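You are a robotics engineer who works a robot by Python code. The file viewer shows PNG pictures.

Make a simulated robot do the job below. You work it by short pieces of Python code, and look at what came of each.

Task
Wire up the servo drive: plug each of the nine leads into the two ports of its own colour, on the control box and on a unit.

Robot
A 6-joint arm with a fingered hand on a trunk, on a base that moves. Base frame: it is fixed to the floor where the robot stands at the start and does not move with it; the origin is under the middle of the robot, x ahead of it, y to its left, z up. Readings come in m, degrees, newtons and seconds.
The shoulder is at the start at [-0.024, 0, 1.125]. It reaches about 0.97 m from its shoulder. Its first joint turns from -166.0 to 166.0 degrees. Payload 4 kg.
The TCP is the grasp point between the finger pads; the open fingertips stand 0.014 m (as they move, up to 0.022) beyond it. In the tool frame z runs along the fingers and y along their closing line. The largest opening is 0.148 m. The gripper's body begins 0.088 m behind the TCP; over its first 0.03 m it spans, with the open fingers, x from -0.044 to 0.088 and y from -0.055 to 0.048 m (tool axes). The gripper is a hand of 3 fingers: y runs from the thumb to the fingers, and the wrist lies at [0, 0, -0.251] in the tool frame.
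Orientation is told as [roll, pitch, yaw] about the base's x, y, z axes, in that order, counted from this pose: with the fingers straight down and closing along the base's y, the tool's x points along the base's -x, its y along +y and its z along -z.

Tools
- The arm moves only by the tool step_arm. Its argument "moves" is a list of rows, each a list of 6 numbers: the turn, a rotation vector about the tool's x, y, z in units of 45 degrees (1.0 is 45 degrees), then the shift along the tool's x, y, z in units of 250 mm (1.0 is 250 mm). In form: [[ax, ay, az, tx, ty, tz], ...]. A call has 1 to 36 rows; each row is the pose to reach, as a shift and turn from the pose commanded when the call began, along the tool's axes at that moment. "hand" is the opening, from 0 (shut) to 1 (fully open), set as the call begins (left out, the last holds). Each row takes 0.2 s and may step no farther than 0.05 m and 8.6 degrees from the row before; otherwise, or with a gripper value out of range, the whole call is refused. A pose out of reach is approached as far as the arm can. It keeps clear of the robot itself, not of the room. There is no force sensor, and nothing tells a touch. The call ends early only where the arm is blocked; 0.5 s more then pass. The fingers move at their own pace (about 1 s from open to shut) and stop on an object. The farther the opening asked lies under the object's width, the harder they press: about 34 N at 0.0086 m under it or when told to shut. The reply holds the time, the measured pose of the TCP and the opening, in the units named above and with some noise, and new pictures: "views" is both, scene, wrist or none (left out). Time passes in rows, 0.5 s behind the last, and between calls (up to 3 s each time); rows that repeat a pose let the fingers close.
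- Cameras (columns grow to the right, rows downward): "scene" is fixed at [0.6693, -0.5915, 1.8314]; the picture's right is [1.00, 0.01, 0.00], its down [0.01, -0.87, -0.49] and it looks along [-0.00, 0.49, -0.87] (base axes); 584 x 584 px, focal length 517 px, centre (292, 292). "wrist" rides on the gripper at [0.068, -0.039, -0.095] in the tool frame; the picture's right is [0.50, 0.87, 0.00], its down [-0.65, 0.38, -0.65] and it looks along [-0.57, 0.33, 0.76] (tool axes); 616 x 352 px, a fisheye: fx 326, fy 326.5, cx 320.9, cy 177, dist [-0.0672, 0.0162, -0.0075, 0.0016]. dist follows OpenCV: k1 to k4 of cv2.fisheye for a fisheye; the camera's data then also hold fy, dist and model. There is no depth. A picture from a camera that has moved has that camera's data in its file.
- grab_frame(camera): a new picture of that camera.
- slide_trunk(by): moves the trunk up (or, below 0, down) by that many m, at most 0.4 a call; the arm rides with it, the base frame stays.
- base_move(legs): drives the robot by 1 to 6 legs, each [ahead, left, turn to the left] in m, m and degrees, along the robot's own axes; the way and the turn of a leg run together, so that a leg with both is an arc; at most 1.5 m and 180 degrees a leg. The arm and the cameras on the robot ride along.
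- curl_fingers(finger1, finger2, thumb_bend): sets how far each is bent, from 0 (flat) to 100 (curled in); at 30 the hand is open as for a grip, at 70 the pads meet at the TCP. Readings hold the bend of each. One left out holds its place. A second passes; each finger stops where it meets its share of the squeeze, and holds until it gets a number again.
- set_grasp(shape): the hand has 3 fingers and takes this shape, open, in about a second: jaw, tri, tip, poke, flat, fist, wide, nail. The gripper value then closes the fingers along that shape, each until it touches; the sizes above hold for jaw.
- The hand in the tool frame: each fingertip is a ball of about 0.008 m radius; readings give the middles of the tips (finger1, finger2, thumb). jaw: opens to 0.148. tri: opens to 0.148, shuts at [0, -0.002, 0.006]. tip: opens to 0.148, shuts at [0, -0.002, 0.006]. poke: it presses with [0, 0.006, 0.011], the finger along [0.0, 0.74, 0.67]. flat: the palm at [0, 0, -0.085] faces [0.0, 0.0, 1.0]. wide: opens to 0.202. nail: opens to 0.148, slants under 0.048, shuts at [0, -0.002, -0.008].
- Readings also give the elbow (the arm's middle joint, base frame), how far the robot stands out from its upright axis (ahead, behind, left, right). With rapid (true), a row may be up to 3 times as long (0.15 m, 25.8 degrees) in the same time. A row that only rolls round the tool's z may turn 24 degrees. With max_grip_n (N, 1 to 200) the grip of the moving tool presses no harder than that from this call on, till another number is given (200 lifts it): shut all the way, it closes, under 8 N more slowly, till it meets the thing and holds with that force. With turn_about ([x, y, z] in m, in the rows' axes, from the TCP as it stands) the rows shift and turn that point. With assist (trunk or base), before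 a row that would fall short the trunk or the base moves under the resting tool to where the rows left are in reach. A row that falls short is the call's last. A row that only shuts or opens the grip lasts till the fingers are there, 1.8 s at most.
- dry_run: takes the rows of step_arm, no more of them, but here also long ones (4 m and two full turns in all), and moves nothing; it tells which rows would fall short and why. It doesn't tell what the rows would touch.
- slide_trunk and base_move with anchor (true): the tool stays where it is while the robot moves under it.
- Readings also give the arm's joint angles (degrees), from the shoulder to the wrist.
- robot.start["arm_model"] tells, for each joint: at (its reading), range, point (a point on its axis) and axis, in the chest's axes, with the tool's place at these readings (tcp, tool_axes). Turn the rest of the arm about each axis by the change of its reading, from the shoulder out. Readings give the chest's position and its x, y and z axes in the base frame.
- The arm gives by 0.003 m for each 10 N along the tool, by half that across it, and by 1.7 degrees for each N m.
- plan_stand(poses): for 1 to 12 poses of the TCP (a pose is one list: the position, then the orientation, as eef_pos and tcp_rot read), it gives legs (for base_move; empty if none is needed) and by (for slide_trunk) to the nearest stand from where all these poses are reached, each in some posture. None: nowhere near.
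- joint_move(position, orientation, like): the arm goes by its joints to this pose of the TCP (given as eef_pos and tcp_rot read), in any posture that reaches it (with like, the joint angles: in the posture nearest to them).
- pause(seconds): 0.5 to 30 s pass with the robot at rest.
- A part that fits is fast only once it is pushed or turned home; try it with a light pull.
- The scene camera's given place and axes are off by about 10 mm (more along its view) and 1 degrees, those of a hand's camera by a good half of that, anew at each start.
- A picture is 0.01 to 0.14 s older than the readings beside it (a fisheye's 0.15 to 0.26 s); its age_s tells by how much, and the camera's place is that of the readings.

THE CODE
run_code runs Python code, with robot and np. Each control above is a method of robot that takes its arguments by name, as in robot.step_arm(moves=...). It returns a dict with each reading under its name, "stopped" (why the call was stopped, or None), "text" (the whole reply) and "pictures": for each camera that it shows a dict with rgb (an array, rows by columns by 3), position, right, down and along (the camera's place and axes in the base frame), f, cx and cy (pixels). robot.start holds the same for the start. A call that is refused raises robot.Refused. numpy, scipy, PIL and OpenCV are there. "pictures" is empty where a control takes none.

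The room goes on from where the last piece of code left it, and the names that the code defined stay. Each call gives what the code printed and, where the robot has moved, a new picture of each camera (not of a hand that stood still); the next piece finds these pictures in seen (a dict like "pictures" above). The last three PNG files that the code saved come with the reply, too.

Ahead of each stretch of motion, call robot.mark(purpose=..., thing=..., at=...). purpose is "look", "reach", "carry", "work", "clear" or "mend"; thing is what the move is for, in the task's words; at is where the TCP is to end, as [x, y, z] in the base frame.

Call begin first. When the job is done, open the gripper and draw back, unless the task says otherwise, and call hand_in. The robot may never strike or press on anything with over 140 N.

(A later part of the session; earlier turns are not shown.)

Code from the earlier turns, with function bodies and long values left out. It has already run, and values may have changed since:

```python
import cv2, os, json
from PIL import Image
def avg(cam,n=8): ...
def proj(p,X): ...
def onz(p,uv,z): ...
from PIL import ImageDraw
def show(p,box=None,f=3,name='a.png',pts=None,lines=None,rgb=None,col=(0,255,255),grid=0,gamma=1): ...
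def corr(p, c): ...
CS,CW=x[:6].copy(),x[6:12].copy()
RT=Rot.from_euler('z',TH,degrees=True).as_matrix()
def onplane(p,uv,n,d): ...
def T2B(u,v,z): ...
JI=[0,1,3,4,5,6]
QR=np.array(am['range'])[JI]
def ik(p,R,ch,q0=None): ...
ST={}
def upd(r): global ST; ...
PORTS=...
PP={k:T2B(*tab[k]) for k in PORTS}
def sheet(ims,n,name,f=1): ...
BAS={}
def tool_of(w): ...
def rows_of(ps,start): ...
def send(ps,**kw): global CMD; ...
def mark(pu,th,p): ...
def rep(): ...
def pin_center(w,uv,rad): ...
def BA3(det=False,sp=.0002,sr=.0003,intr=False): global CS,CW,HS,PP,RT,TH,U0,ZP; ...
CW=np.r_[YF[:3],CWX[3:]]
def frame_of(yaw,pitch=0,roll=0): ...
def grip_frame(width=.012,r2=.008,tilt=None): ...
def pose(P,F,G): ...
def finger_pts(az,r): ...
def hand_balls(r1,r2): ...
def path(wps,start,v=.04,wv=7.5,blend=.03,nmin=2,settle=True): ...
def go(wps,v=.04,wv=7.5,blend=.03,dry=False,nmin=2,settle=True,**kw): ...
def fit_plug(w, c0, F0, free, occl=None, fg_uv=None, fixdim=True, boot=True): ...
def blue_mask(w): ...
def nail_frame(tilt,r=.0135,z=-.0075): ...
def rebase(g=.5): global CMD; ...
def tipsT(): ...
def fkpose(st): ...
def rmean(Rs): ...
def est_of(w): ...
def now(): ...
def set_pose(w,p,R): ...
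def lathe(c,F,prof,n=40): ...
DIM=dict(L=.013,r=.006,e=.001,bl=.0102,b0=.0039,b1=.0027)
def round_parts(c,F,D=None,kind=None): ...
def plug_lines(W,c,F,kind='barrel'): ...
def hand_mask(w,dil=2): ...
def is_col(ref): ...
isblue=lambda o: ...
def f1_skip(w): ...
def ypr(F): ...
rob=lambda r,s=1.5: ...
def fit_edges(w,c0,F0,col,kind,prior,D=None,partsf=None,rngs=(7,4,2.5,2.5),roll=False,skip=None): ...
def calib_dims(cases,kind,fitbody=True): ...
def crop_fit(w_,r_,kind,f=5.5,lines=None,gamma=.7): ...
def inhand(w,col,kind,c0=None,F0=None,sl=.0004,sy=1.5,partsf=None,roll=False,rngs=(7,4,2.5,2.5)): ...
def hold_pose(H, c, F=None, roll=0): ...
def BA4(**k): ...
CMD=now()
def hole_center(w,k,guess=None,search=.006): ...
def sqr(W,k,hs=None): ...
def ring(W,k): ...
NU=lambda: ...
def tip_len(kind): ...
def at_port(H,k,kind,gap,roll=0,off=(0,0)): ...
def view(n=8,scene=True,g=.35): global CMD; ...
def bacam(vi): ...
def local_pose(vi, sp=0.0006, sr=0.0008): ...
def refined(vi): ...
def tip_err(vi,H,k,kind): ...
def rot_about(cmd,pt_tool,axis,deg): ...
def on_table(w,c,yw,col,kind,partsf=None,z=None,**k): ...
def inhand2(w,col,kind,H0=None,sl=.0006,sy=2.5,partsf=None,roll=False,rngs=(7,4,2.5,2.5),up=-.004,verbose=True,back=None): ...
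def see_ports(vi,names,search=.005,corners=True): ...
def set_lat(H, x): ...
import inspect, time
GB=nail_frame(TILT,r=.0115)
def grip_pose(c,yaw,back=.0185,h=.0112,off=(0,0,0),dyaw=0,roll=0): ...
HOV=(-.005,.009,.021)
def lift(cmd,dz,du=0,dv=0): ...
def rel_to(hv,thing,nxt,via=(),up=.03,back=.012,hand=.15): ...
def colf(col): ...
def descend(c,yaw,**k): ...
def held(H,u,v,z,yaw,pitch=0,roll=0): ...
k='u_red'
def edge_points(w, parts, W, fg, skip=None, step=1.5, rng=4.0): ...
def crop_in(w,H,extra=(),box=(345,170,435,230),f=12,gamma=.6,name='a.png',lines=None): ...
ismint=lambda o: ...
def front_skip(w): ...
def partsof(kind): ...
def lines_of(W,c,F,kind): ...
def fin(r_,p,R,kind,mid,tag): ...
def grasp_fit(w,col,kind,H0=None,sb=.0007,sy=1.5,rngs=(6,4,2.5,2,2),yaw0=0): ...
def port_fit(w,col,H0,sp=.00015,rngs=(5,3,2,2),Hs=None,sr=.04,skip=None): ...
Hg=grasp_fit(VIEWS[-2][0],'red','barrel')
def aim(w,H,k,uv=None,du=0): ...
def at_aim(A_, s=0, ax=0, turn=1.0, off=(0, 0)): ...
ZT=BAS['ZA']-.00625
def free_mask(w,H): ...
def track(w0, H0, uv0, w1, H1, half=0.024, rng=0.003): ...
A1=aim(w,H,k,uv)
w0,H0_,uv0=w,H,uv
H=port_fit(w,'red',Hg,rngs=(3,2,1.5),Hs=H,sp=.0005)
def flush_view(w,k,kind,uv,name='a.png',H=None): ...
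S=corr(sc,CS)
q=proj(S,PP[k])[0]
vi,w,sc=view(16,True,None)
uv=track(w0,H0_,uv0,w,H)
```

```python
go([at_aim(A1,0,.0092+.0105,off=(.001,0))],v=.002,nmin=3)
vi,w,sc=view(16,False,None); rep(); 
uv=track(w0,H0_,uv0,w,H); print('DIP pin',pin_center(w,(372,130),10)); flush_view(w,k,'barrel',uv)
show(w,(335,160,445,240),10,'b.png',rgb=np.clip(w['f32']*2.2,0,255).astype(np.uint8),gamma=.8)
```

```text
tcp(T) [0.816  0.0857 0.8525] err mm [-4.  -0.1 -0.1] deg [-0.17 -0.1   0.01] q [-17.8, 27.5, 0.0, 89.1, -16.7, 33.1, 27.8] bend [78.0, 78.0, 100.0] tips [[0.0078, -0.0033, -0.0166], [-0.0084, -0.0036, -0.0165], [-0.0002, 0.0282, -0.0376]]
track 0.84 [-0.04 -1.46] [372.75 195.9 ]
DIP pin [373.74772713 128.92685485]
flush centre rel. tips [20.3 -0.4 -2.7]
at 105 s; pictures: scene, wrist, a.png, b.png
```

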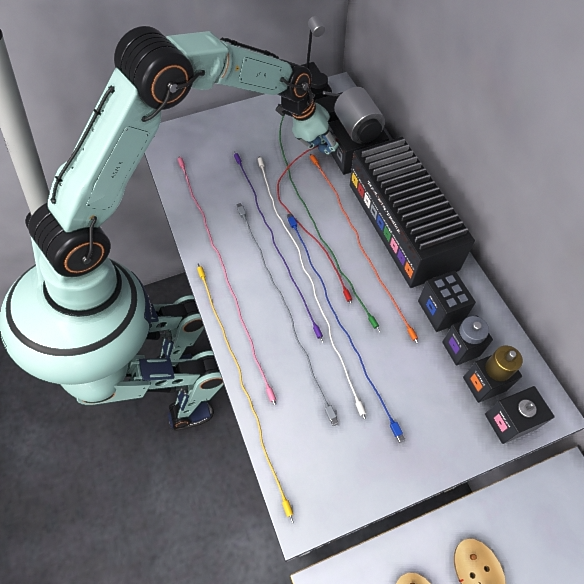

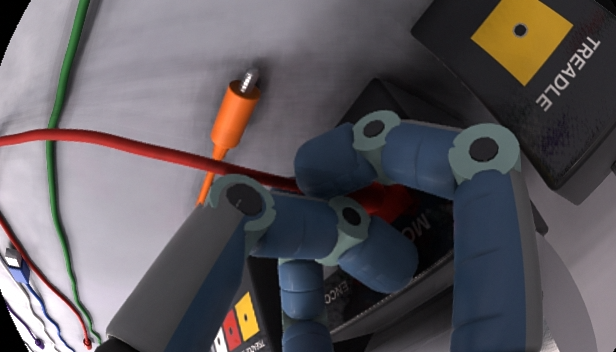

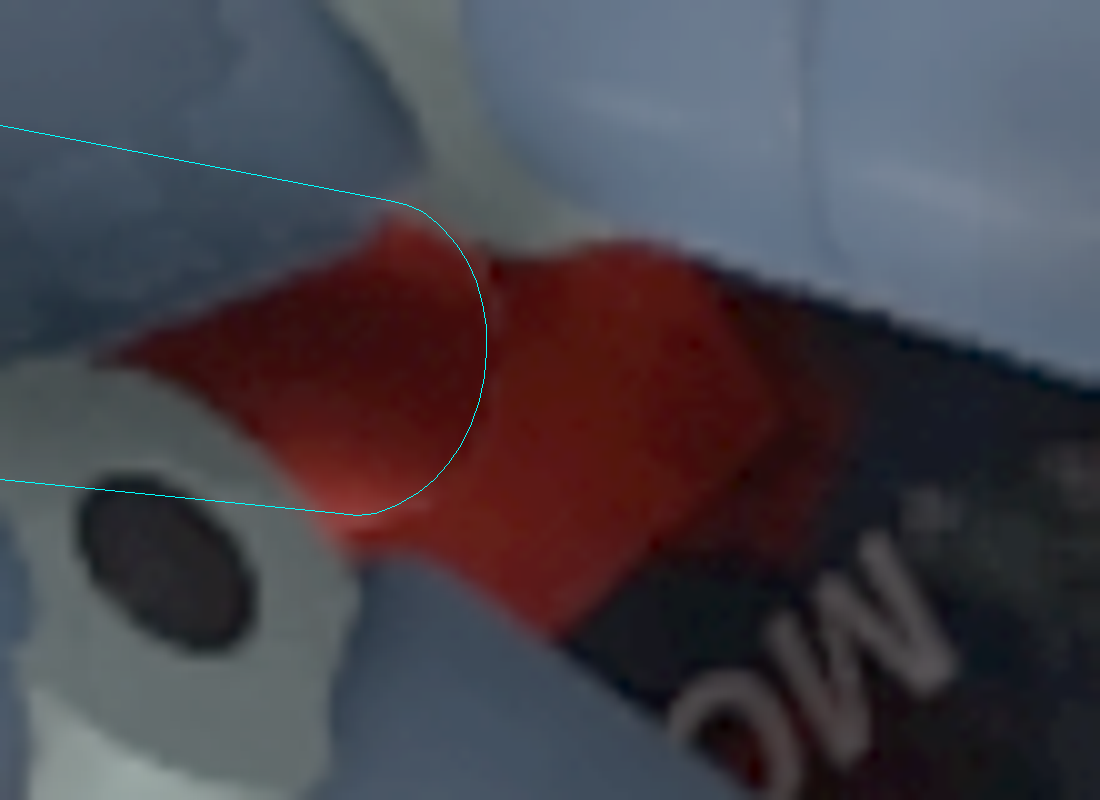

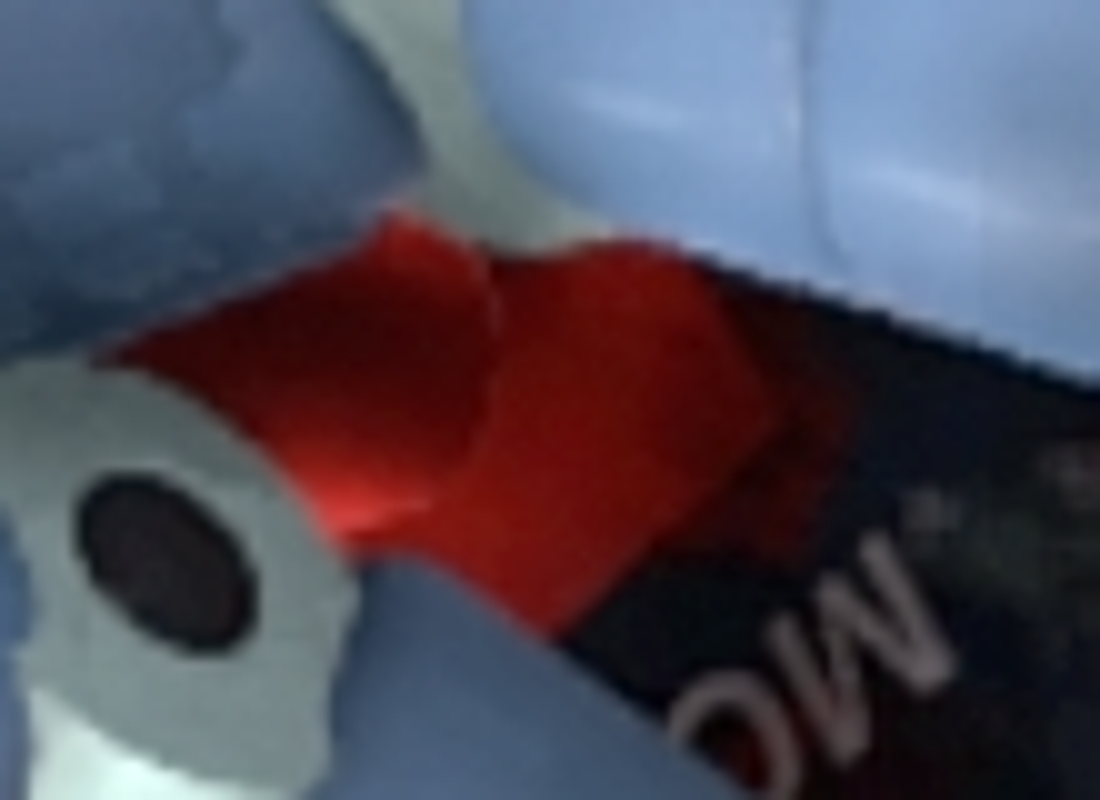

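```python
mark('work','red lead, light pull on the unit plug',at_aim(A1,0,.0062)[0])
go([at_aim(A1,0,.0092-.003,off=(.0006,0))],v=.006,nmin=4)
vi,w,sc=view(16,True,None); rep(); 
uv=track(w0,H0_,uv0,w,H); print('DIP pin',pin_center(w,(386,131),10)); 
def flush_view(w,k,kind,uv,name='a.png',gain=2.):
    W=corr(w,CW); Xh=onplane(W,np.array([uv]),RT[:,0],U0)[0]; L=USB['L'] if kind=='usb' else DIM['L']; rgb=np.clip(w['f32']*gain,0,255).astype(np.uint8); b=(350,165,430,235)
    ims=[np.array(show(w,b,9,None,rgb=rgb,lines=l,gamma=.8)) for l in(None,lines_of(W,Xh-RT[:,0]*L,frame_of(0),kind)[:1])]; sheet(ims,2,name)
    p,R=tool_of(w); print('flush centre rel. tips',(((Xh-RT[:,0]*L)-(p+R@np.array(w['st']['fingertips'][:2]).mean(0)))@RT*1000).round(1))
flush_view(w,k,'barrel',uv)
show(sc,(200,100,500,460),3.2,'b.png')
```

```text
tcp(T) [0.8085 0.0857 0.8535] err mm [1.9 0.3 0.9] deg [ 0.01 -0.09  0.01] q [-18.1, 26.3, 0.0, 91.2, -17.2, 32.2, 28.6] bend [77.0, 76.0, 100.0] tips [[0.0072, 0.0034, -0.0147], [-0.0093, 0.0019, -0.0142], [-0.0002, 0.0282, -0.0376]]
track 0.86 [-0.9  -1.34] [383.07 197.34]
DIP pin [385.65662607 134.06247281]
flush centre rel. tips [21.4 -0.6 -3.8]
at 106 s; pictures: scene, wrist, a.png, b.png
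```

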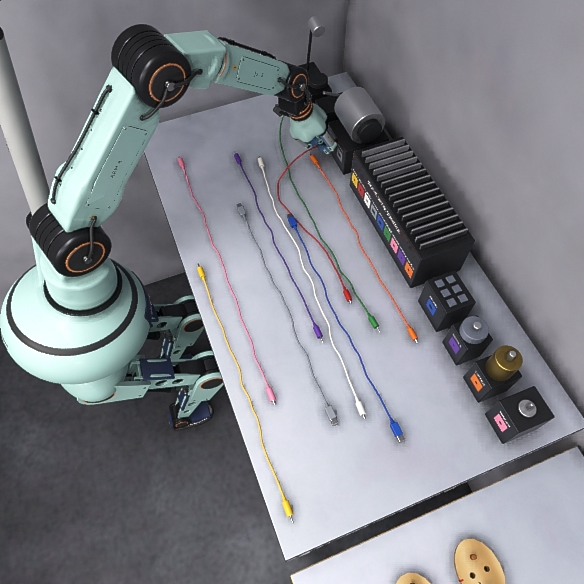

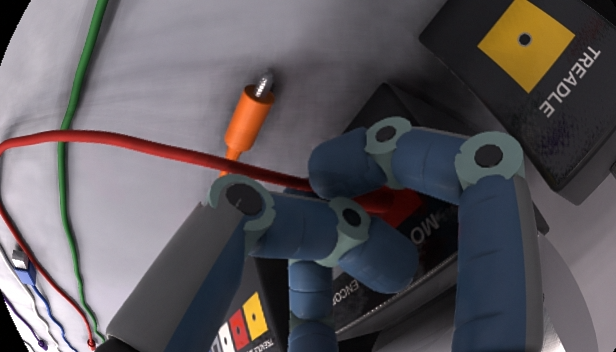

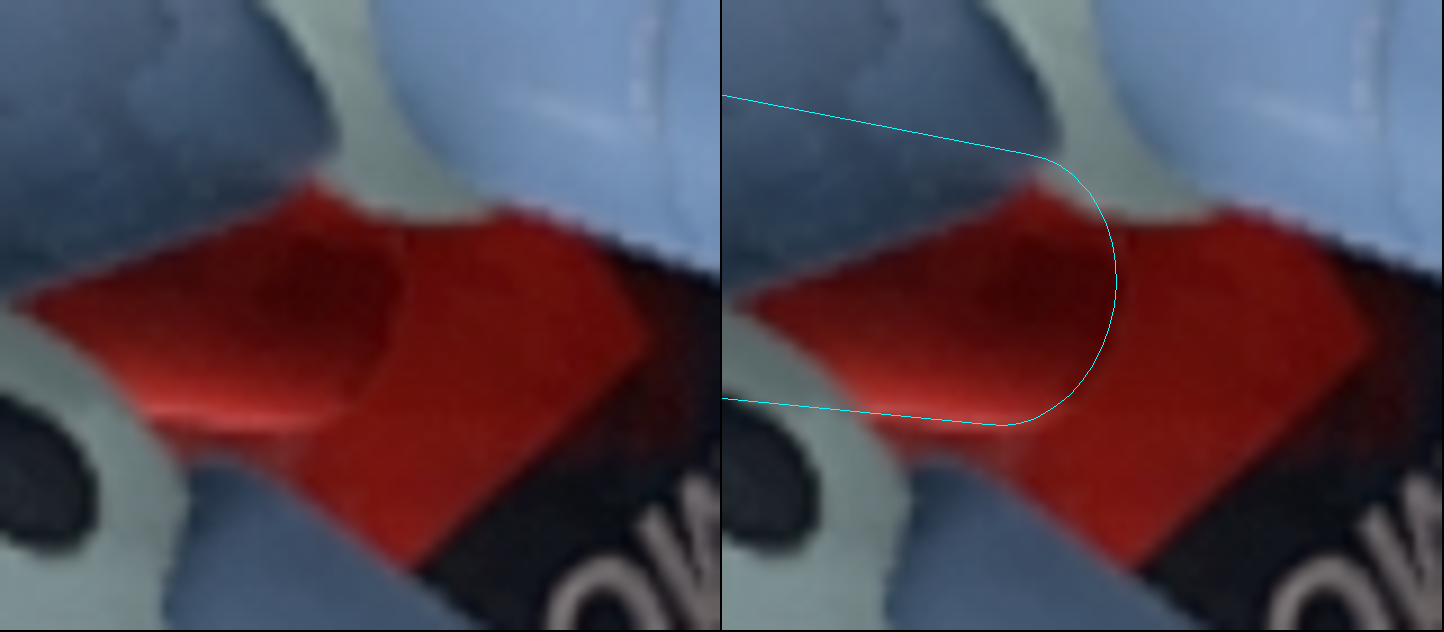

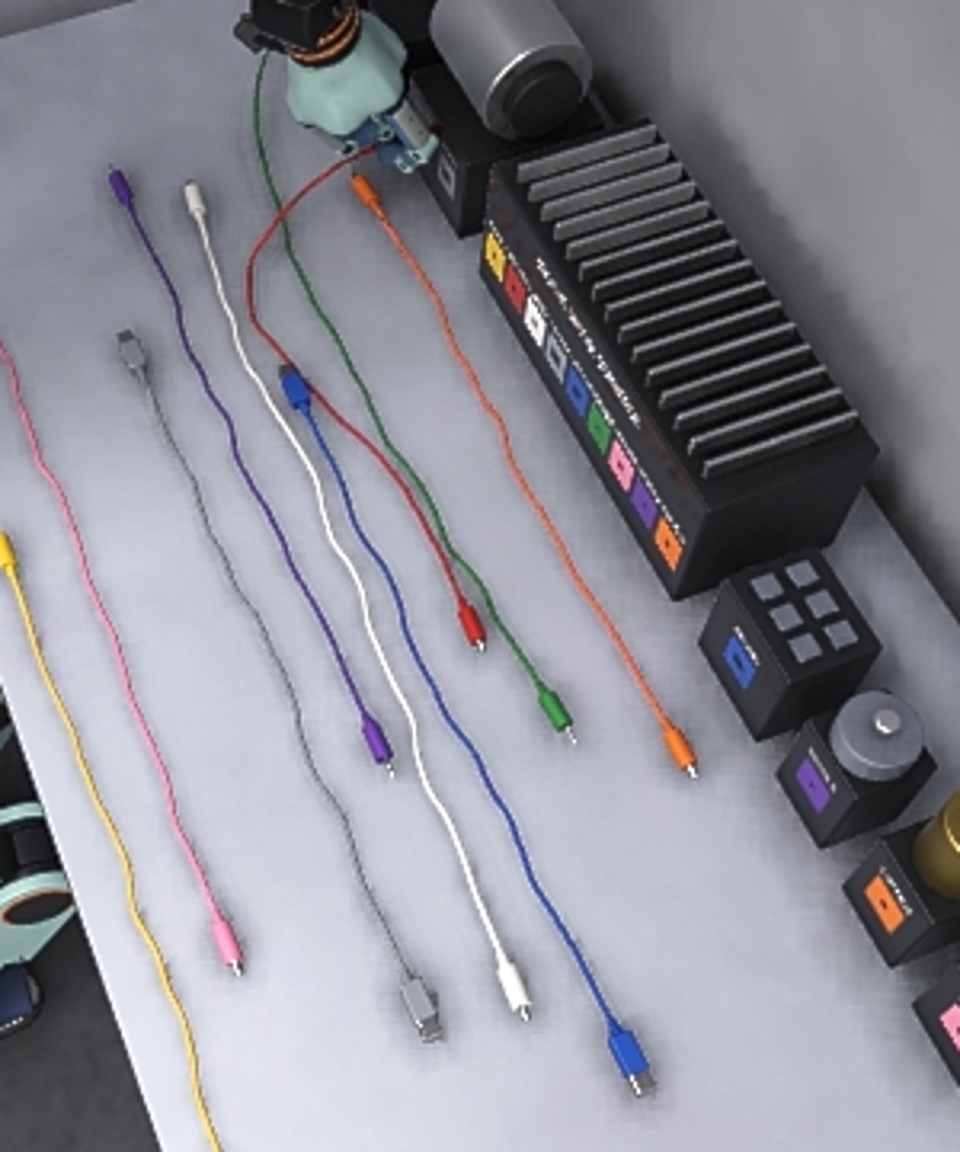

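```python
from scipy.linalg import solveh_banded
import scipy.sparse as sps
def resamp(P,n=None,ds=.015):
    P=np.array(P,float); s_=np.r_[0,np.cumsum(np.linalg.norm(np.diff(P,axis=0),axis=1))]; n=n or int(round(s_[-1]/ds))+1
    t=np.linspace(0,s_[-1],n); return np.array([np.interp(t,s_,P[:,j]) for j in range(P.shape[1])]).T
class Rod:
    # nodes in table coordinates (u,v,height), from the front face of one plug to that of the other
    def __init__(s,P,Lg=.05,mu=.7,L=None):
        s.x=resamp(P,ds=.018); n=s.n=len(s.x); s.l=(L or np.linalg.norm(np.diff(resamp(P,400),axis=0),axis=1).sum())/(n-1); s.mu=mu
        s.m=np.full(n,s.l); s.m[:2]*=4; s.m[-2:]*=4; s.r=np.full(n,.002); s.r[:2]=s.r[-2:]=.006
        kb=np.full(n-2,Lg**3/s.l**3); kb[[0,-1]]*=40; D=np.zeros((n-2,n)); i=np.arange(n-2); D[i,i]=D[i,i+2]=1; D[i,i+1]=-2
        s.K=np.kron(D.T@(kb[:,None]*D),np.eye(3)); s.fix={}; s.N=s.m.copy(); s.ks=4000.; s.kf=150.
    def clamp(s,end,front,d):
        for j in range(3): s.fix[j if end==0 else s.n-1-j]=np.array(front)-np.array(d)*s.l*j
    def step(s,it=30):
        x0=s.x.copy(); x=s.x.copy(); n=s.n; eps=2e-4
        fi=np.array(sorted(s.fix),int); ft=np.array([s.fix[j] for j in fi]).reshape(-1,3); kx=2e4
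        def En(x):
            e=np.linalg.norm(np.diff(x,axis=0),axis=1)-s.l; t=np.sqrt(((x-x0)[:,:2]**2).sum(1)+eps**2)
            return .5*x.ravel()@s.K@x.ravel()+.5*s.ks*(e@e)+s.m@x[:,2]+.5*s.kf*(np.minimum(x[:,2]-s.r,0)**2).sum()+s.mu*s.N@t+.5*kx*((x[fi]-ft)**2).sum()+.5*1e3*(np.maximum(x[2:-2,0]-.838,0)**2).sum()+.5*.05*((x-x0)**2).sum()
        for k_ in range(it):
            g=(s.K@x.ravel()).reshape(n,3)+.05*(x-x0); Hs=s.K+.05*np.eye(3*n); H4=Hs.reshape(n,3,n,3); i=np.arange(n-1); a=np.arange(n)
            d=np.diff(x,axis=0); ln=np.linalg.norm(d,axis=1); t=d/ln[:,None]; T=s.ks*(ln-s.l); g[1:]+=T[:,None]*t; g[:-1]-=T[:,None]*t
            tt=t[:,:,None]*t[:,None,:]; B=s.ks*tt+(np.maximum(T,0)/ln)[:,None,None]*(np.eye(3)-tt)
            H4[i,:,i,:]+=B; H4[i+1,:,i+1,:]+=B; H4[i,:,i+1,:]-=B; H4[i+1,:,i,:]-=B
            pen=np.minimum(x[:,2]-s.r,0); g[:,2]+=s.m+s.kf*pen; H4[a,2,a,2]+=s.kf*(pen<0)
            wl=np.maximum(x[:,0]-.838,0); wl[:2]=wl[-2:]=0; g[:,0]+=1e3*wl; H4[a,0,a,0]+=1e3*(wl>0)
            u=(x-x0)[:,:2]; tn=np.sqrt((u**2).sum(1)+eps**2); c=s.mu*s.N/tn; g[:,:2]+=c[:,None]*u; H4[a,0,a,0]+=c; H4[a,1,a,1]+=c
            g[fi]+=kx*(x[fi]-ft)
            for j in range(3): H4[fi,j,fi,j]+=kx
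            ab=np.array([np.r_[np.diagonal(Hs,-q),np.zeros(q)] for q in range(7)]); dx=-solveh_banded(ab,g.ravel(),lower=True).reshape(n,3); e0=En(x); al=1.
            while En(x+al*dx)>e0 and al>1e-3: al*=.5
            x=x+al*dx
            if k_%3==2: s.N=.5*s.N+.5*s.kf*np.maximum(s.r-x[:,2],0)
            if np.abs(al*dx).max()<2e-5 and k_>3: break
        s.x=x; s.T=T
    def carry(s,end,wps,ds=.006):
        # wps: (u,v,height,yaw) of the plug's centre
        a,b=(s.x[0],s.x[2]) if end==0 else (s.x[-1],s.x[-3]); d=(a-b)/np.linalg.norm(a-b); y=np.degrees(np.arctan2(d[1],d[0])); W_=np.array([np.r_[a-.013*d,y]]+list(wps),float); W_[:,3]*=.0015; s.Tmax=0
        for q in resamp(W_,ds=ds)[1:]:
            y=np.radians(q[3]/.0015); d=np.array([np.cos(y),np.sin(y),0]); s.clamp(end,q[:3]+.013*d,d); s.step(); s.Tmax=max(s.Tmax,s.T[3:-3].max())
        for _ in range(3): s.step()
        return s
    def copy(s):
        import copy; return copy.deepcopy(s)
def top(sc,z=.002,res=.001,box=(.36,.86,-.8,.42)):
    S=corr(sc,CS); u=np.arange(box[1],box[0],-res); v=np.arange(box[3],box[2],-res); vv,uu=np.meshgrid(v,u); X=np.c_[uu.ravel(),vv.ravel(),np.full(uu.size,ZT+z)]@RT.T
    uv=proj(S,X).reshape(*uu.shape,2).astype(np.float32)-.5; return np.clip(cv2.remap(sc['f32'].astype(np.float32),uv[...,0],uv[...,1],cv2.INTER_CUBIC),0,255).astype(np.uint8)
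def topshow(sc,name='a.png',rods=(),box=(.36,.86,-.8,.42),res=.0008,marks=()):
    im=Image.fromarray(top(sc,res=res,box=box)); d=ImageDraw.Draw(im); T=lambda q:((box[3]-q[1])/res,(box[1]-q[0])/res)
    for u in np.arange(np.ceil(box[0]*20)/20,box[1],.05): d.text((2,T((u,0))[1]-5),'%.2f'%u,fill=(255,255,0)); d.line([(28,T((u,0))[1]),(36,T((u,0))[1])],fill=(255,255,0))
    for v in np.arange(np.ceil(box[2]*20)/20,box[3],.05): d.text((T((0,v))[0]-12,im.height-14),'%.2f'%v,fill=(255,255,0)); d.line([(T((0,v))[0],im.height-24),(T((0,v))[0],im.height-16)],fill=(255,255,0))
    for X,c in rods: d.line([T(q) for q in X],fill=c,width=2)
    for q in marks: x_,y_=T(q); d.ellipse([x_-3,y_-3,x_+3,y_+3],outline=(0,255,255))
    if name: im.save(name)
    return im
HP=ZP-ZT
t0=time.time(); out=[]
for Lg,mu,c in[(.05,.7,(0,255,255)),(.065,.5,(255,255,0)),(.04,.7,(255,0,255))]:
    r=Rod([(.698,.247,.006),(.69,.21,.003),(.69,.08,.002),(.695,-.05,.002),(.705,-.15,.002),(.70,-.318,.006)],Lg,mu)
    r.carry(0,[(.70,.228,.055,72),(.755,.135,.07,28),(.788,.084,.048,0),(.827,.083,HP,0)]); out.append((r.x,c)); print(r.x[-1].round(3),time.time()-t0)
sc=avg('scene',8); topshow(sc,rods=out)
```

```text
[ 0.7   -0.318  0.006] 0.44302940368652344
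[ 0.7   -0.321  0.006] 1.14180326461792
[ 0.7   -0.317  0.006] 1.4360899925231934
at 106 s; pictures: a.png
```

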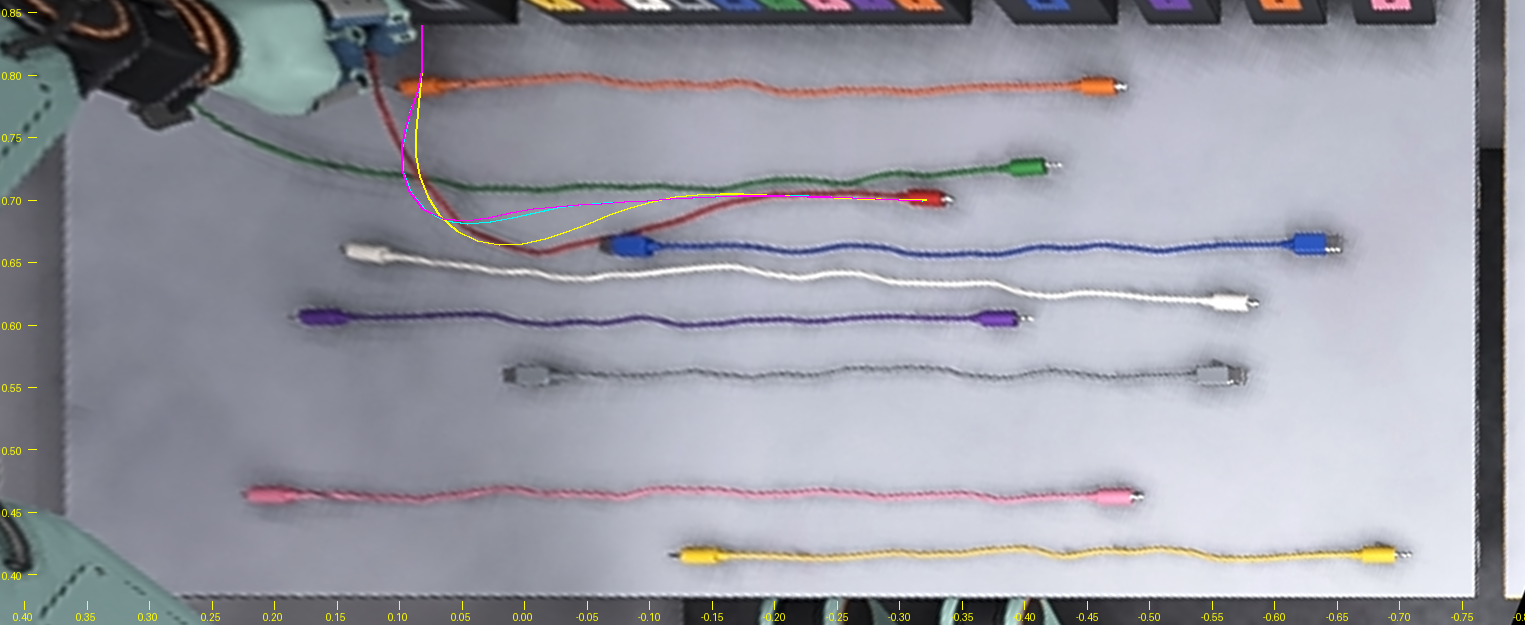

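```python
out=[]; R0={}
for Lg,mu,c in[(.075,.5,(0,255,255)),(.085,.5,(255,255,0)),(.075,.3,(255,0,255))]:
    r=Rod([(.698,.247,.006),(.69,.21,.003),(.69,.08,.002),(.695,-.05,.002),(.705,-.15,.002),(.70,-.318,.006)],Lg,mu)
    r.carry(0,[(.70,.228,.055,72),(.755,.135,.07,28),(.788,.084,.048,0),(.827,.083,HP,0)]); out.append((r.x,c)); print(r.x[-1].round(3)); R0[(Lg,mu)]=r
    g_=Rod([(.735,.127,.006),(.735,-.617,.006)],Lg,mu); g_.carry(0,[(.735,.115,.04,90),(.76,.247,.046,20),(.827,.247,HP,0)]); out.append((g_.x,c)); print(g_.x[-1].round(3))
topshow(sc,rods=out)
```

```text
[ 0.699 -0.324  0.006]
[ 0.734 -0.436  0.006]
[ 0.698 -0.328  0.006]
[ 0.734 -0.433  0.006]
[ 0.698 -0.333  0.006]
[ 0.734 -0.43   0.006]
at 106 s; pictures: a.png
```

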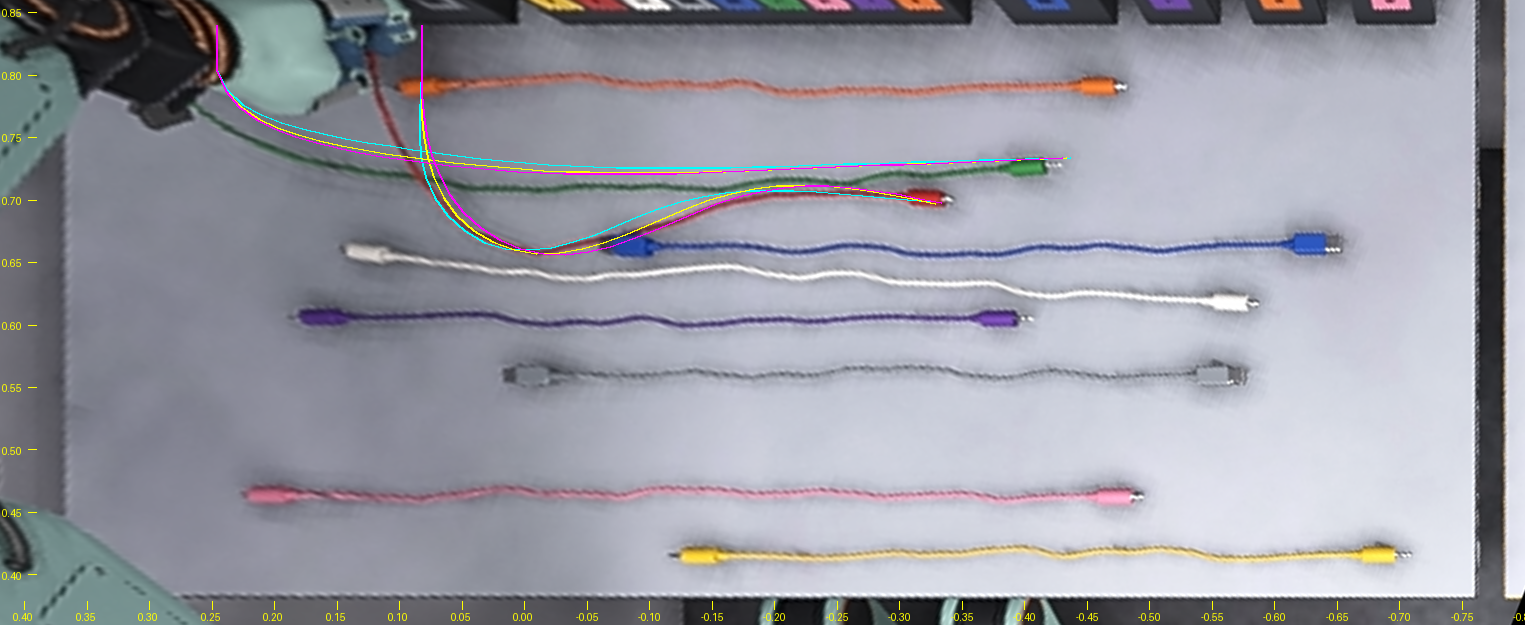

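```python
LG,MU=.08,.35
def pv(k): return (PP[k]@RT)[1]
def plug_in(k,sgn=0): return [(.79,pv(k),HP+.004,0),(.827,pv(k),HP,0)]
RD={}
r=Rod([(.698,.247,.006),(.69,.21,.003),(.69,.08,.002),(.695,-.05,.002),(.705,-.15,.002),(.70,-.318,.006)],LG,MU); r.carry(0,[(.70,.228,.055,72),(.755,.135,.07,28)]+plug_in('u_red')); RD['red']=r
g_=Rod([(.735,.127,.006),(.72,-.617,.006)],LG,MU); g_.carry(0,[(.735,.115,.04,90),(.74,.26,.03,20)]+plug_in('u_green')); RD['green']=g_
for n_,a,b in[('or',(.791,.096),(.792,-.473)),('bl',(.665,-.075),(.665,-.642)),('wh',(.658,.134),(.619,-.578)),('pur',(.607,.172),(.605,-.392)),('grey',(.56,.005),(.56,-.566)),('pink',(.465,.215),(.463,-.487)),('yel',(.416,-.128),(.416,-.697))]:
    RD[n_]=Rod([a+(.006,),b+(.006,)],LG,MU)
out=[]
r=RD['red'].copy().carry(1,[(.71,-.31,.06,-80),(.79,-.2,.07,-30),(.80,-.08,.05,0)]+plug_in('c_red')); out.append((r.x,(255,0,0))); print(r.Tmax)
r=RD['green'].copy().carry(1,[(.73,-.40,.06,-80),(.79,-.3,.07,-30),(.80,-.22,.05,0)]+plug_in('c_green')); out.append((r.x,(0,255,0))); print(r.Tmax)
r=RD['bl'].copy().carry(0,[(.67,-.09,.06,80),(.76,-.15,.07,30)]+plug_in('c_bl')); out.append((r.x,(0,200,255))); print(r.Tmax)
r.carry(1,[(.67,-.62,.06,-80),(.76,-.5,.07,-30)]+plug_in('u_bl')); out.append((r.x,(0,0,255)))
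r=RD['wh'].copy().carry(1,[(.63,-.55,.06,-80),(.76,-.25,.09,-30)]+plug_in('c_wh')); out.append((r.x,(255,255,200))); print(r.Tmax)
r.carry(0,[(.66,.13,.06,80),(.74,.3,.07,20)]+plug_in('u_white')); out.append((r.x,(255,255,255)))
r=RD['grey'].copy().carry(1,[(.57,-.54,.06,-80),(.74,-.27,.09,-30)]+plug_in('c_grey')); out.append((r.x,(60,60,60))); print(r.Tmax)
r.carry(0,[(.57,0,.06,80),(.74,.03,.07,20)]+plug_in('u_grey')); out.append((r.x,(0,0,0)))
topshow(sc,rods=out)
```

```text
0.06277189024249397
0.27561799820918775
0.19929402632809512
0.06376068368710297
0.08230516820352529
at 106 s; pictures: a.png
```

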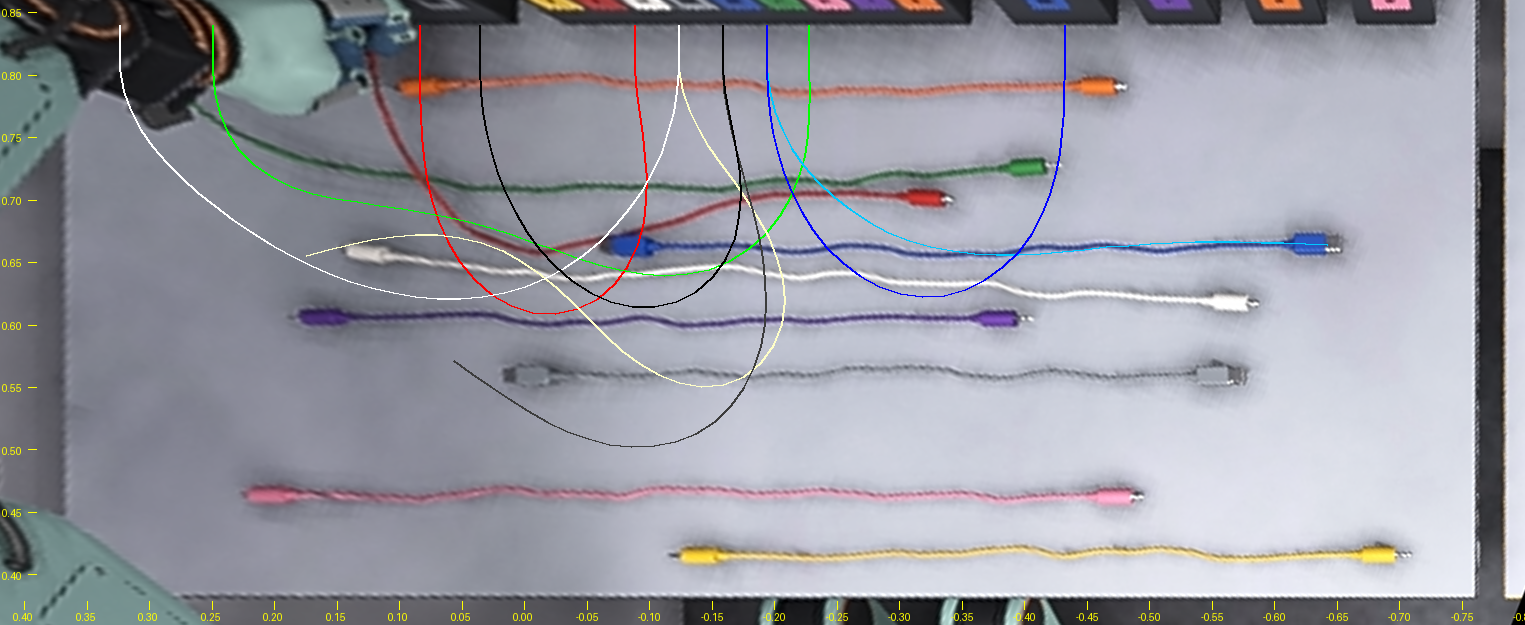

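```python
out=[]
for wp,c in[([(.71,-.31,.07,-85),(.74,-.18,.16,-50),(.78,-.02,.12,-10),(.79,-.02,.055,0)],(255,0,0)),([(.71,-.31,.07,-85),(.74,-.18,.16,-50),(.76,-.05,.13,-30),(.78,-.05,.055,-25)],(255,255,0)),([(.71,-.31,.07,-85),(.74,-.18,.16,-50),(.76,-.091,.13,0)],(0,255,255)),([(.71,-.31,.07,-85),(.74,-.18,.16,-50),(.74,-.06,.14,-40),(.76,-.08,.055,-35)],(255,0,255))]:
    r=RD['red'].copy(); 
    for q in wp: r.carry(1,[q]); i=np.argmin(np.linalg.norm(r.x[:,:2]-[.665,-.085],axis=1)); print(r.x[i].round(3),end=' ')
    r.carry(1,plug_in('c_red')); out.append((r.x,c)); print(r.Tmax)
topshow(sc,rods=out,box=(.55,.86,-.4,.2),res=.0005)
```

```text
[ 0.661 -0.087  0.002] [ 0.631 -0.098  0.025] [ 0.666 -0.074  0.058] [ 0.661 -0.074  0.01 ] 0.06865666096503298
[ 0.661 -0.087  0.002] [ 0.631 -0.098  0.025] [ 0.65  -0.068  0.084] [ 0.66  -0.057  0.015] 0.08153293510212989
[ 0.661 -0.087  0.002] [ 0.631 -0.098  0.025] [ 0.677 -0.111  0.095] 0.06286784722081551
[ 0.661 -0.087  0.002] [ 0.631 -0.098  0.025] [ 0.655 -0.044  0.117] [ 0.658 -0.06   0.021] 0.08444926119846596
at 106 s; pictures: a.png
```

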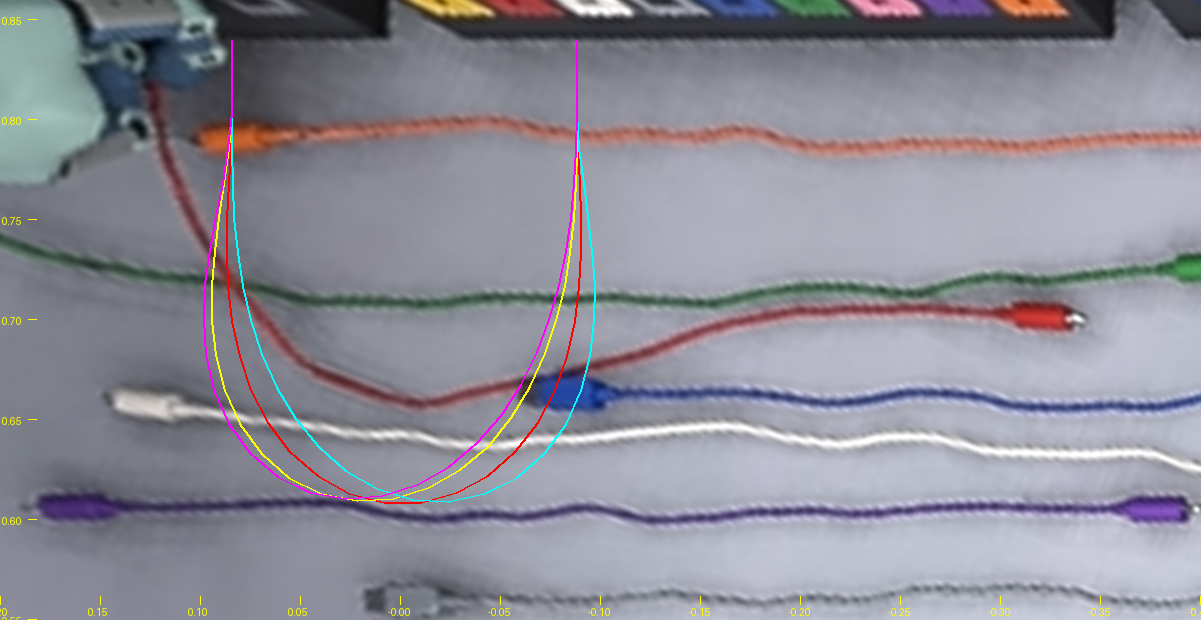

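```python
from scipy.optimize import minimize
def scene_plug(sc,u,v,yaw,usb=False,name=None):
    S=corr(sc,CS); im=sc['f32'].astype(np.float32); hw,hl=(.0095,.0135) if usb else (.0063,.013); z=ZT+(.007 if usb else .0063)
    a,b=np.meshgrid(np.arange(-.03,.0301,.001),np.arange(-.016,.0161,.001))
    def patch(x):
        F=frame_of(x[2]); X=T2B(x[0]/1000,x[1]/1000,z)+a.reshape(-1,1)*F[:,0]+b.reshape(-1,1)*F[:,1]; uv=proj(S,X).reshape(*a.shape,2).astype(np.float32)-.5
        return cv2.remap(im,uv[...,0],uv[...,1],cv2.INTER_LINEAR)
    T=cv2.GaussianBlur((((abs(a)<=hl)&(abs(b)<=hw))|((a<0)&(abs(b)<=np.where(a>-hl-.0104,.003,.002)))).astype(np.float32),(0,0),1.5); Tz=T-T.mean()
    def sco(x):
        P=patch(x); P=P-P.mean((0,1)); return -np.linalg.norm((P*Tz[...,None]).sum((0,1)))/np.sqrt((P**2).sum()*(Tz**2).sum())
    x=np.array([u*1000,v*1000,yaw]); o=minimize(sco,x,method='Nelder-Mead',options=dict(initial_simplex=x+np.r_[np.zeros((1,3)),np.diag([2,2,5.])],xatol=.05,fatol=1e-5)); x=o.x
    print('scene plug',(x[:2]/1000).round(4),'yaw %.1f'%x[2],'ncc %.2f'%-o.fun); return dict(c=T2B(x[0]/1000,x[1]/1000,BAS['ZA']),yaw=x[2])
for n_,a in dict(whL=(.658,.121,87),orL=(.79,.08,95),grR=(.726,-.403,-88),blL=(.665,-.087,90,True)).items(): print(n_,end=' '); scene_plug(sc,*a)
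pr=scene_plug(sc,.700,-.324,-92)
r=RD['red'].copy(); wp=[(.715,-.30,.11,-85),(.75,-.19,.18,-55),(.745,-.07,.14,-35),(.765,-.082,.055,-28)]
for q in wp: r.carry(1,[q]); i=np.argmin(np.linalg.norm(r.x[:,:2]-[.665,-.085],axis=1)); print(r.x[i].round(3),end=' ')
r.carry(1,plug_in('c_red')); print(r.x[np.argmin(np.linalg.norm(r.x[:,:2]-[.665,-.085],axis=1))].round(3),r.Tmax)
hv=grip_pose(pr['c'],pr['yaw'],off=HOV); w1=lift(CMD,.03,-.012); mid_=pose(T2B(.745,-.05,.915),frame_of(-30),GB)
go([w1,mid_,lift(hv,.03),hv,grip_pose(pr['c'],pr['yaw'])],dry=True)
def joints(cmd,q0=None):
    Cx=np.array(ST['chest axes']).T; q,e=ik(cmd[0],cmd[1],(np.array(ST['chest position']),Cx),np.array(ST['joint angles'])[JI] if q0 is None else q0); return q.round(0),round(e,4)
print(QR); print(joints(hv)); 
for q in wp: print(joints(held(H,q[0],q[1],ZT+q[2],q[3])))
print(joints(at_port(H,'c_red','barrel',0)))
```

```text
whL scene plug [0.6566 0.1249] yaw 81.6 ncc 0.85
orL scene plug [0.7887 0.0816] yaw 92.4 ncc 0.71
grR scene plug [ 0.7257 -0.4054] yaw -87.5 ncc 0.91
blL scene plug [ 0.6633 -0.0873] yaw 85.5 ncc 0.70
scene plug [ 0.701  -0.3238] yaw -93.6 ncc 0.81
[ 0.659 -0.078  0.002] [ 0.648 -0.088  0.012] [ 0.658 -0.059  0.12 ] [ 0.66  -0.071  0.021] [ 0.667 -0.065  0.004] 0.081902885230703
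19 every row is in reach
fingertips at the last pose, as now bent (base frame): [[0.77, -0.012, 0.837], [0.755, -0.016, 0.837], [0.768, -0.026, 0.87]]
[[-164.  164.]
 [ -84.  118.]
 [   2.  147.]
 [-164.  164.]
 [-115.  115.]
 [-172.  172.]]
(array([ 13.,  26.,  95., -29.,  48., 100.]), np.float64(0.0))
(array([ 13.,  17.,  95., -23.,  51.,  83.]), np.float64(0.0))
(array([  3.,   9.,  96., -20.,  52.,  60.]), np.float64(0.0))
(array([ -9.,   7., 105., -24.,  42.,  57.]), np.float64(0.0))
(array([ -6.,  16., 108., -26.,  29.,  51.]), np.float64(0.0))
(array([ 2., 22., 99.,  5., 26., -8.]), np.float64(0.0))
at 106 s; pictures: scene, wrist
```

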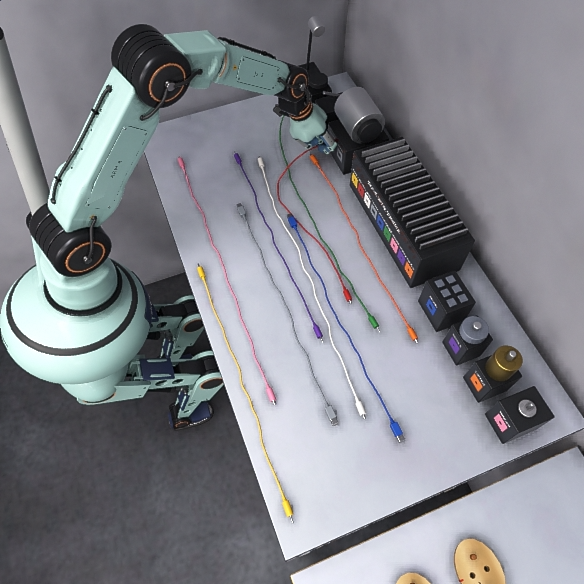

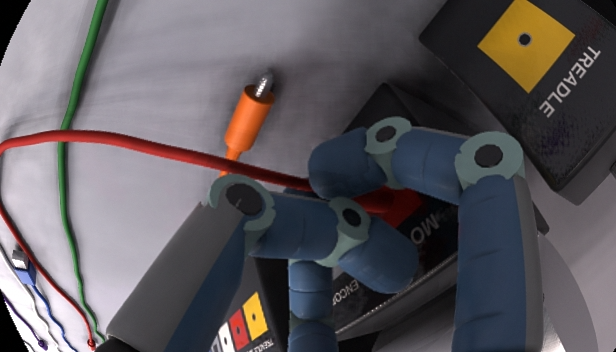

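```python
HPTS=np.array([[.017,.01,-.008,.009],[-.017,.01,-.008,.009],[.034,.02,-.02,.009],[-.034,.02,-.02,.009],[.048,.027,-.043,.011],[-.048,.027,-.043,.011],[0,.028,-.039,.009],[0,-.03,-.04,.011]]+[[x,y,z,0] for x in(-.044,.088) for y in(-.055,.048) for z in(-.088,-.118) if not(x>.05 and y>0)]+[[.044,.048,-.088,0],[0,0,-.251,.05],[0,0,-.17,.045]])
def clearance(ps):
    X=np.array([(p+HPTS[:,:3]@R.T)@RT for p,R in ps]); h=X[...,2]-ZT-HPTS[:,3]; u=X[...,0]+HPTS[:,3]
    top_=np.where(X[...,1]>.27,.35,np.where(X[...,1]>-.02,.21,.16)); m=h<top_
    print('clear: box %.3f table %.3f wall %.3f rows %d'%(U0-u[m].max(),h.min(),.41-(X[...,1]+HPTS[:,3]).max(),len(ps)))
def run(ps,**kw):
    for i in range(0,len(ps),36): r=send(ps[i:i+36],**kw)
    return r
def release(thing,up=.03,back=.012,hand=.15,neutral=.002,side=0):
    n0=lift(CMD,0,neutral); w1=lift(CMD,up,-back,side); mark('clear',thing,w1[0])
    ps=[n0,n0]+[(n0[0]+(w1[0]-n0[0])*t,n0[1]) for t in(.12,.45,1)]; send(ps,hand=hand,max_grip_n=28)
def reach(pl,thing,via=(),hov=None,dry=False,**k):
    hv=grip_pose(pl['c'],pl['yaw'],off=hov or HOV,**k); ps=path(list(via)+[lift(hv,.028),hv],CMD,.045,8,.03); clearance(ps)
    if dry: print(robot.dry_run(moves=rows_of(ps[:36],CMD))['text'][:300]); return
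    mark('reach',thing,grip_pose(pl['c'],pl['yaw'],**k)[0]); run(ps); upd(robot.curl_fingers(thumb_bend=100)); rep()
release('red lead, unit plug')
reach(pr,'red lead, right plug',via=[pose(T2B(.745,-.06,.915),frame_of(-30),GB)])
vi,w,sc=view(10); W=corr(w,CW)
r2=on_table(w,pr['c'],pr['yaw'],'red','barrel',skip=front_skip(w))
show(w,None,2,'a.png',lines=plug_lines(W,r2['c'],r2['F'],'barrel'),gamma=.8); print(tipsT())
see_ports(vi,[k_ for k_ in PORTS])
```

```text
clear: box 0.028 table 0.025 wall 0.246 rows 17
Traceback (most recent call last):
  File "code16", line 46, in rep
    p,R=now(); print('tcp(T)',(p@RT).round(4),'err mm',((p-CMD[0])@RT*1000).round(1),'deg',(np.degrees(Rot.from_matrix(R@CMD[1].T).as_rotvec())@RT).round(2),'q',ST['joint angles'],'bend',ST['bend'],'tips',ST['fingertips'])
        ~~~^^
  File "code39", line 7, in now
    w=robot.grab_frame(camera='wrist')['pictures']['wrist']; w['st']=ST; return est_of(w)
                                                                                ~~~~~~^^^
  File "code39", line 4, in est_of
    st=w['st']; a=tool_of(w); b=(np.array(st['eef_pos']),Rt(st['tcp_rot'])); c_=fkpose(st)
                                                         ~~^^^^^^^^^^^^^^^
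  File "code4", line 5, in Rt
    def Rt(rpy): return Rot.from_euler('xyz',rpy,degrees=True).as_matrix()@R0
                        ~~~~~~~~~~~~~~~~~~~~~~~~~~~~~~~~~~~~~~~~~~~~~~~~~~^~~
ValueError: matmul: Input operand 1 does not have enough dimensions (has 0, gufunc core with signature (n?,k),(k,m?)->(n?,m?) requires 1)
at 112 s; pictures: scene, wrist
```

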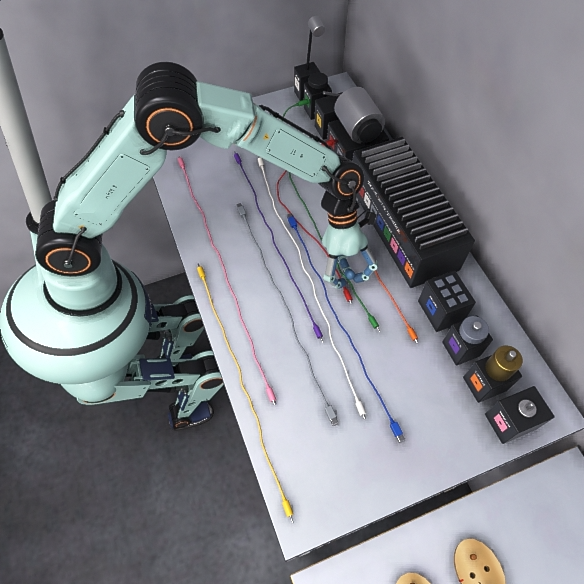

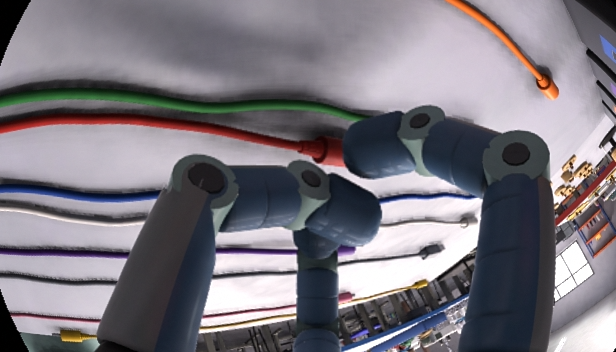

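```python
R0=np.diag([-1.,1,-1])
import types,builtins
used=set()
def gn(co):
    import dis
    for i in dis.get_instructions(co):
        if i.opname=='LOAD_GLOBAL': used.add(i.argval)
    for c_ in co.co_consts:
        if isinstance(c_,types.CodeType): gn(c_)
for n_ in ['upd','send','go','mark','rep','now','tipsT','leg_to','view','avg','BA3','corr','camtool','tool_of','proj','proj_c','ray','ray_c','onz','onplane','hole_center','add_corners','see_ports','local_pose','fit_port','plate_corners','sample','rect_port','fk','ik','fkpose','est_of','Rt','path','ang','rmean','T2B','chest_at','hull','sdist','lathe','rob','fit_edges','quick']:
    gn(globals()[n_].__code__)
print({n_:type(globals().get(n_)).__name__ for n_ in sorted(used) if not hasattr(builtins,n_) and not callable(globals().get(n_))})
rep()
vi,w,sc=view(10); W=corr(w,CW)
r2=on_table(w,pr['c'],pr['yaw'],'red','barrel',skip=front_skip(w))
show(w,(220,70,420,220),6,'a.png',lines=plug_lines(W,r2['c'],r2['F'],'barrel'),gamma=.7); print(tipsT())
print((onz(W,np.array([[290,106.],[320,108.],[345,114.],[365,119]]),ZT+.002)@RT).round(4))
```

```text
{'AP': 'ndarray', 'AX': 'ndarray', 'BAS': 'dict', 'CA0': 'ndarray', 'CH0': 'ndarray', 'CMD': 'tuple', 'COL': 'dict', 'COR': 'list', 'CS': 'ndarray', 'CUR': 'int', 'CW': 'ndarray', 'FING': 'list', 'HOLE': 'dict', 'HS': 'float64', 'JI': 'list', 'L1': 'float64', 'L2': 'float64', 'LOG': 'list', 'OBS': 'list', 'P0': 'dict', 'PORTS': 'list', 'PP': 'dict', 'Q0': 'ndarray', 'QR': 'ndarray', 'R0': 'ndarray', 'RCN': 'ndarray', 'RT': 'ndarray', 'S0': 'dict', 'SO': 'dict', 'ST': 'dict', 'STAND': 'dict', 'TA': 'ndarray', 'TC': 'ndarray', 'TCN': 'ndarray', 'TH': 'float64', 'U0': 'float64', 'VIEWS': 'list', 'W0': 'dict', 'WR': 'ndarray', 'ZP': 'float64', 'ZT': 'float64', 'cv2': 'module',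 'ndi': 'module', 'np': 'module', 'robot': 'Robot'}
tcp(T) [ 0.7117 -0.2981  0.8447] err mm [0.1 0.6 1.4] deg [ 0.06  0.08 -0.18] q [13.2, 25.7, 0.0, 94.3, -28.6, 48.7, 100.1] bend [70.0, 69.0, 97.0] tips [[0.0167, 0.0095, -0.0074], [-0.0175, 0.0096, -0.0083], [-0.0003, 0.025, -0.0337]]
red on table [ 0.7026 -0.3247  0.8265] -92.8 rms 0.37 n 64
[[0.728, -0.3049, 0.035], [0.6939, -0.3024, 0.0359]]
[[ 0.7202 -0.2904  0.8222]
 [ 0.7218 -0.3035  0.8222]
 [ 0.7213 -0.3168  0.8222]
 [ 0.7209 -0.3287  0.8222]]
at 112 s; pictures: a.png
```

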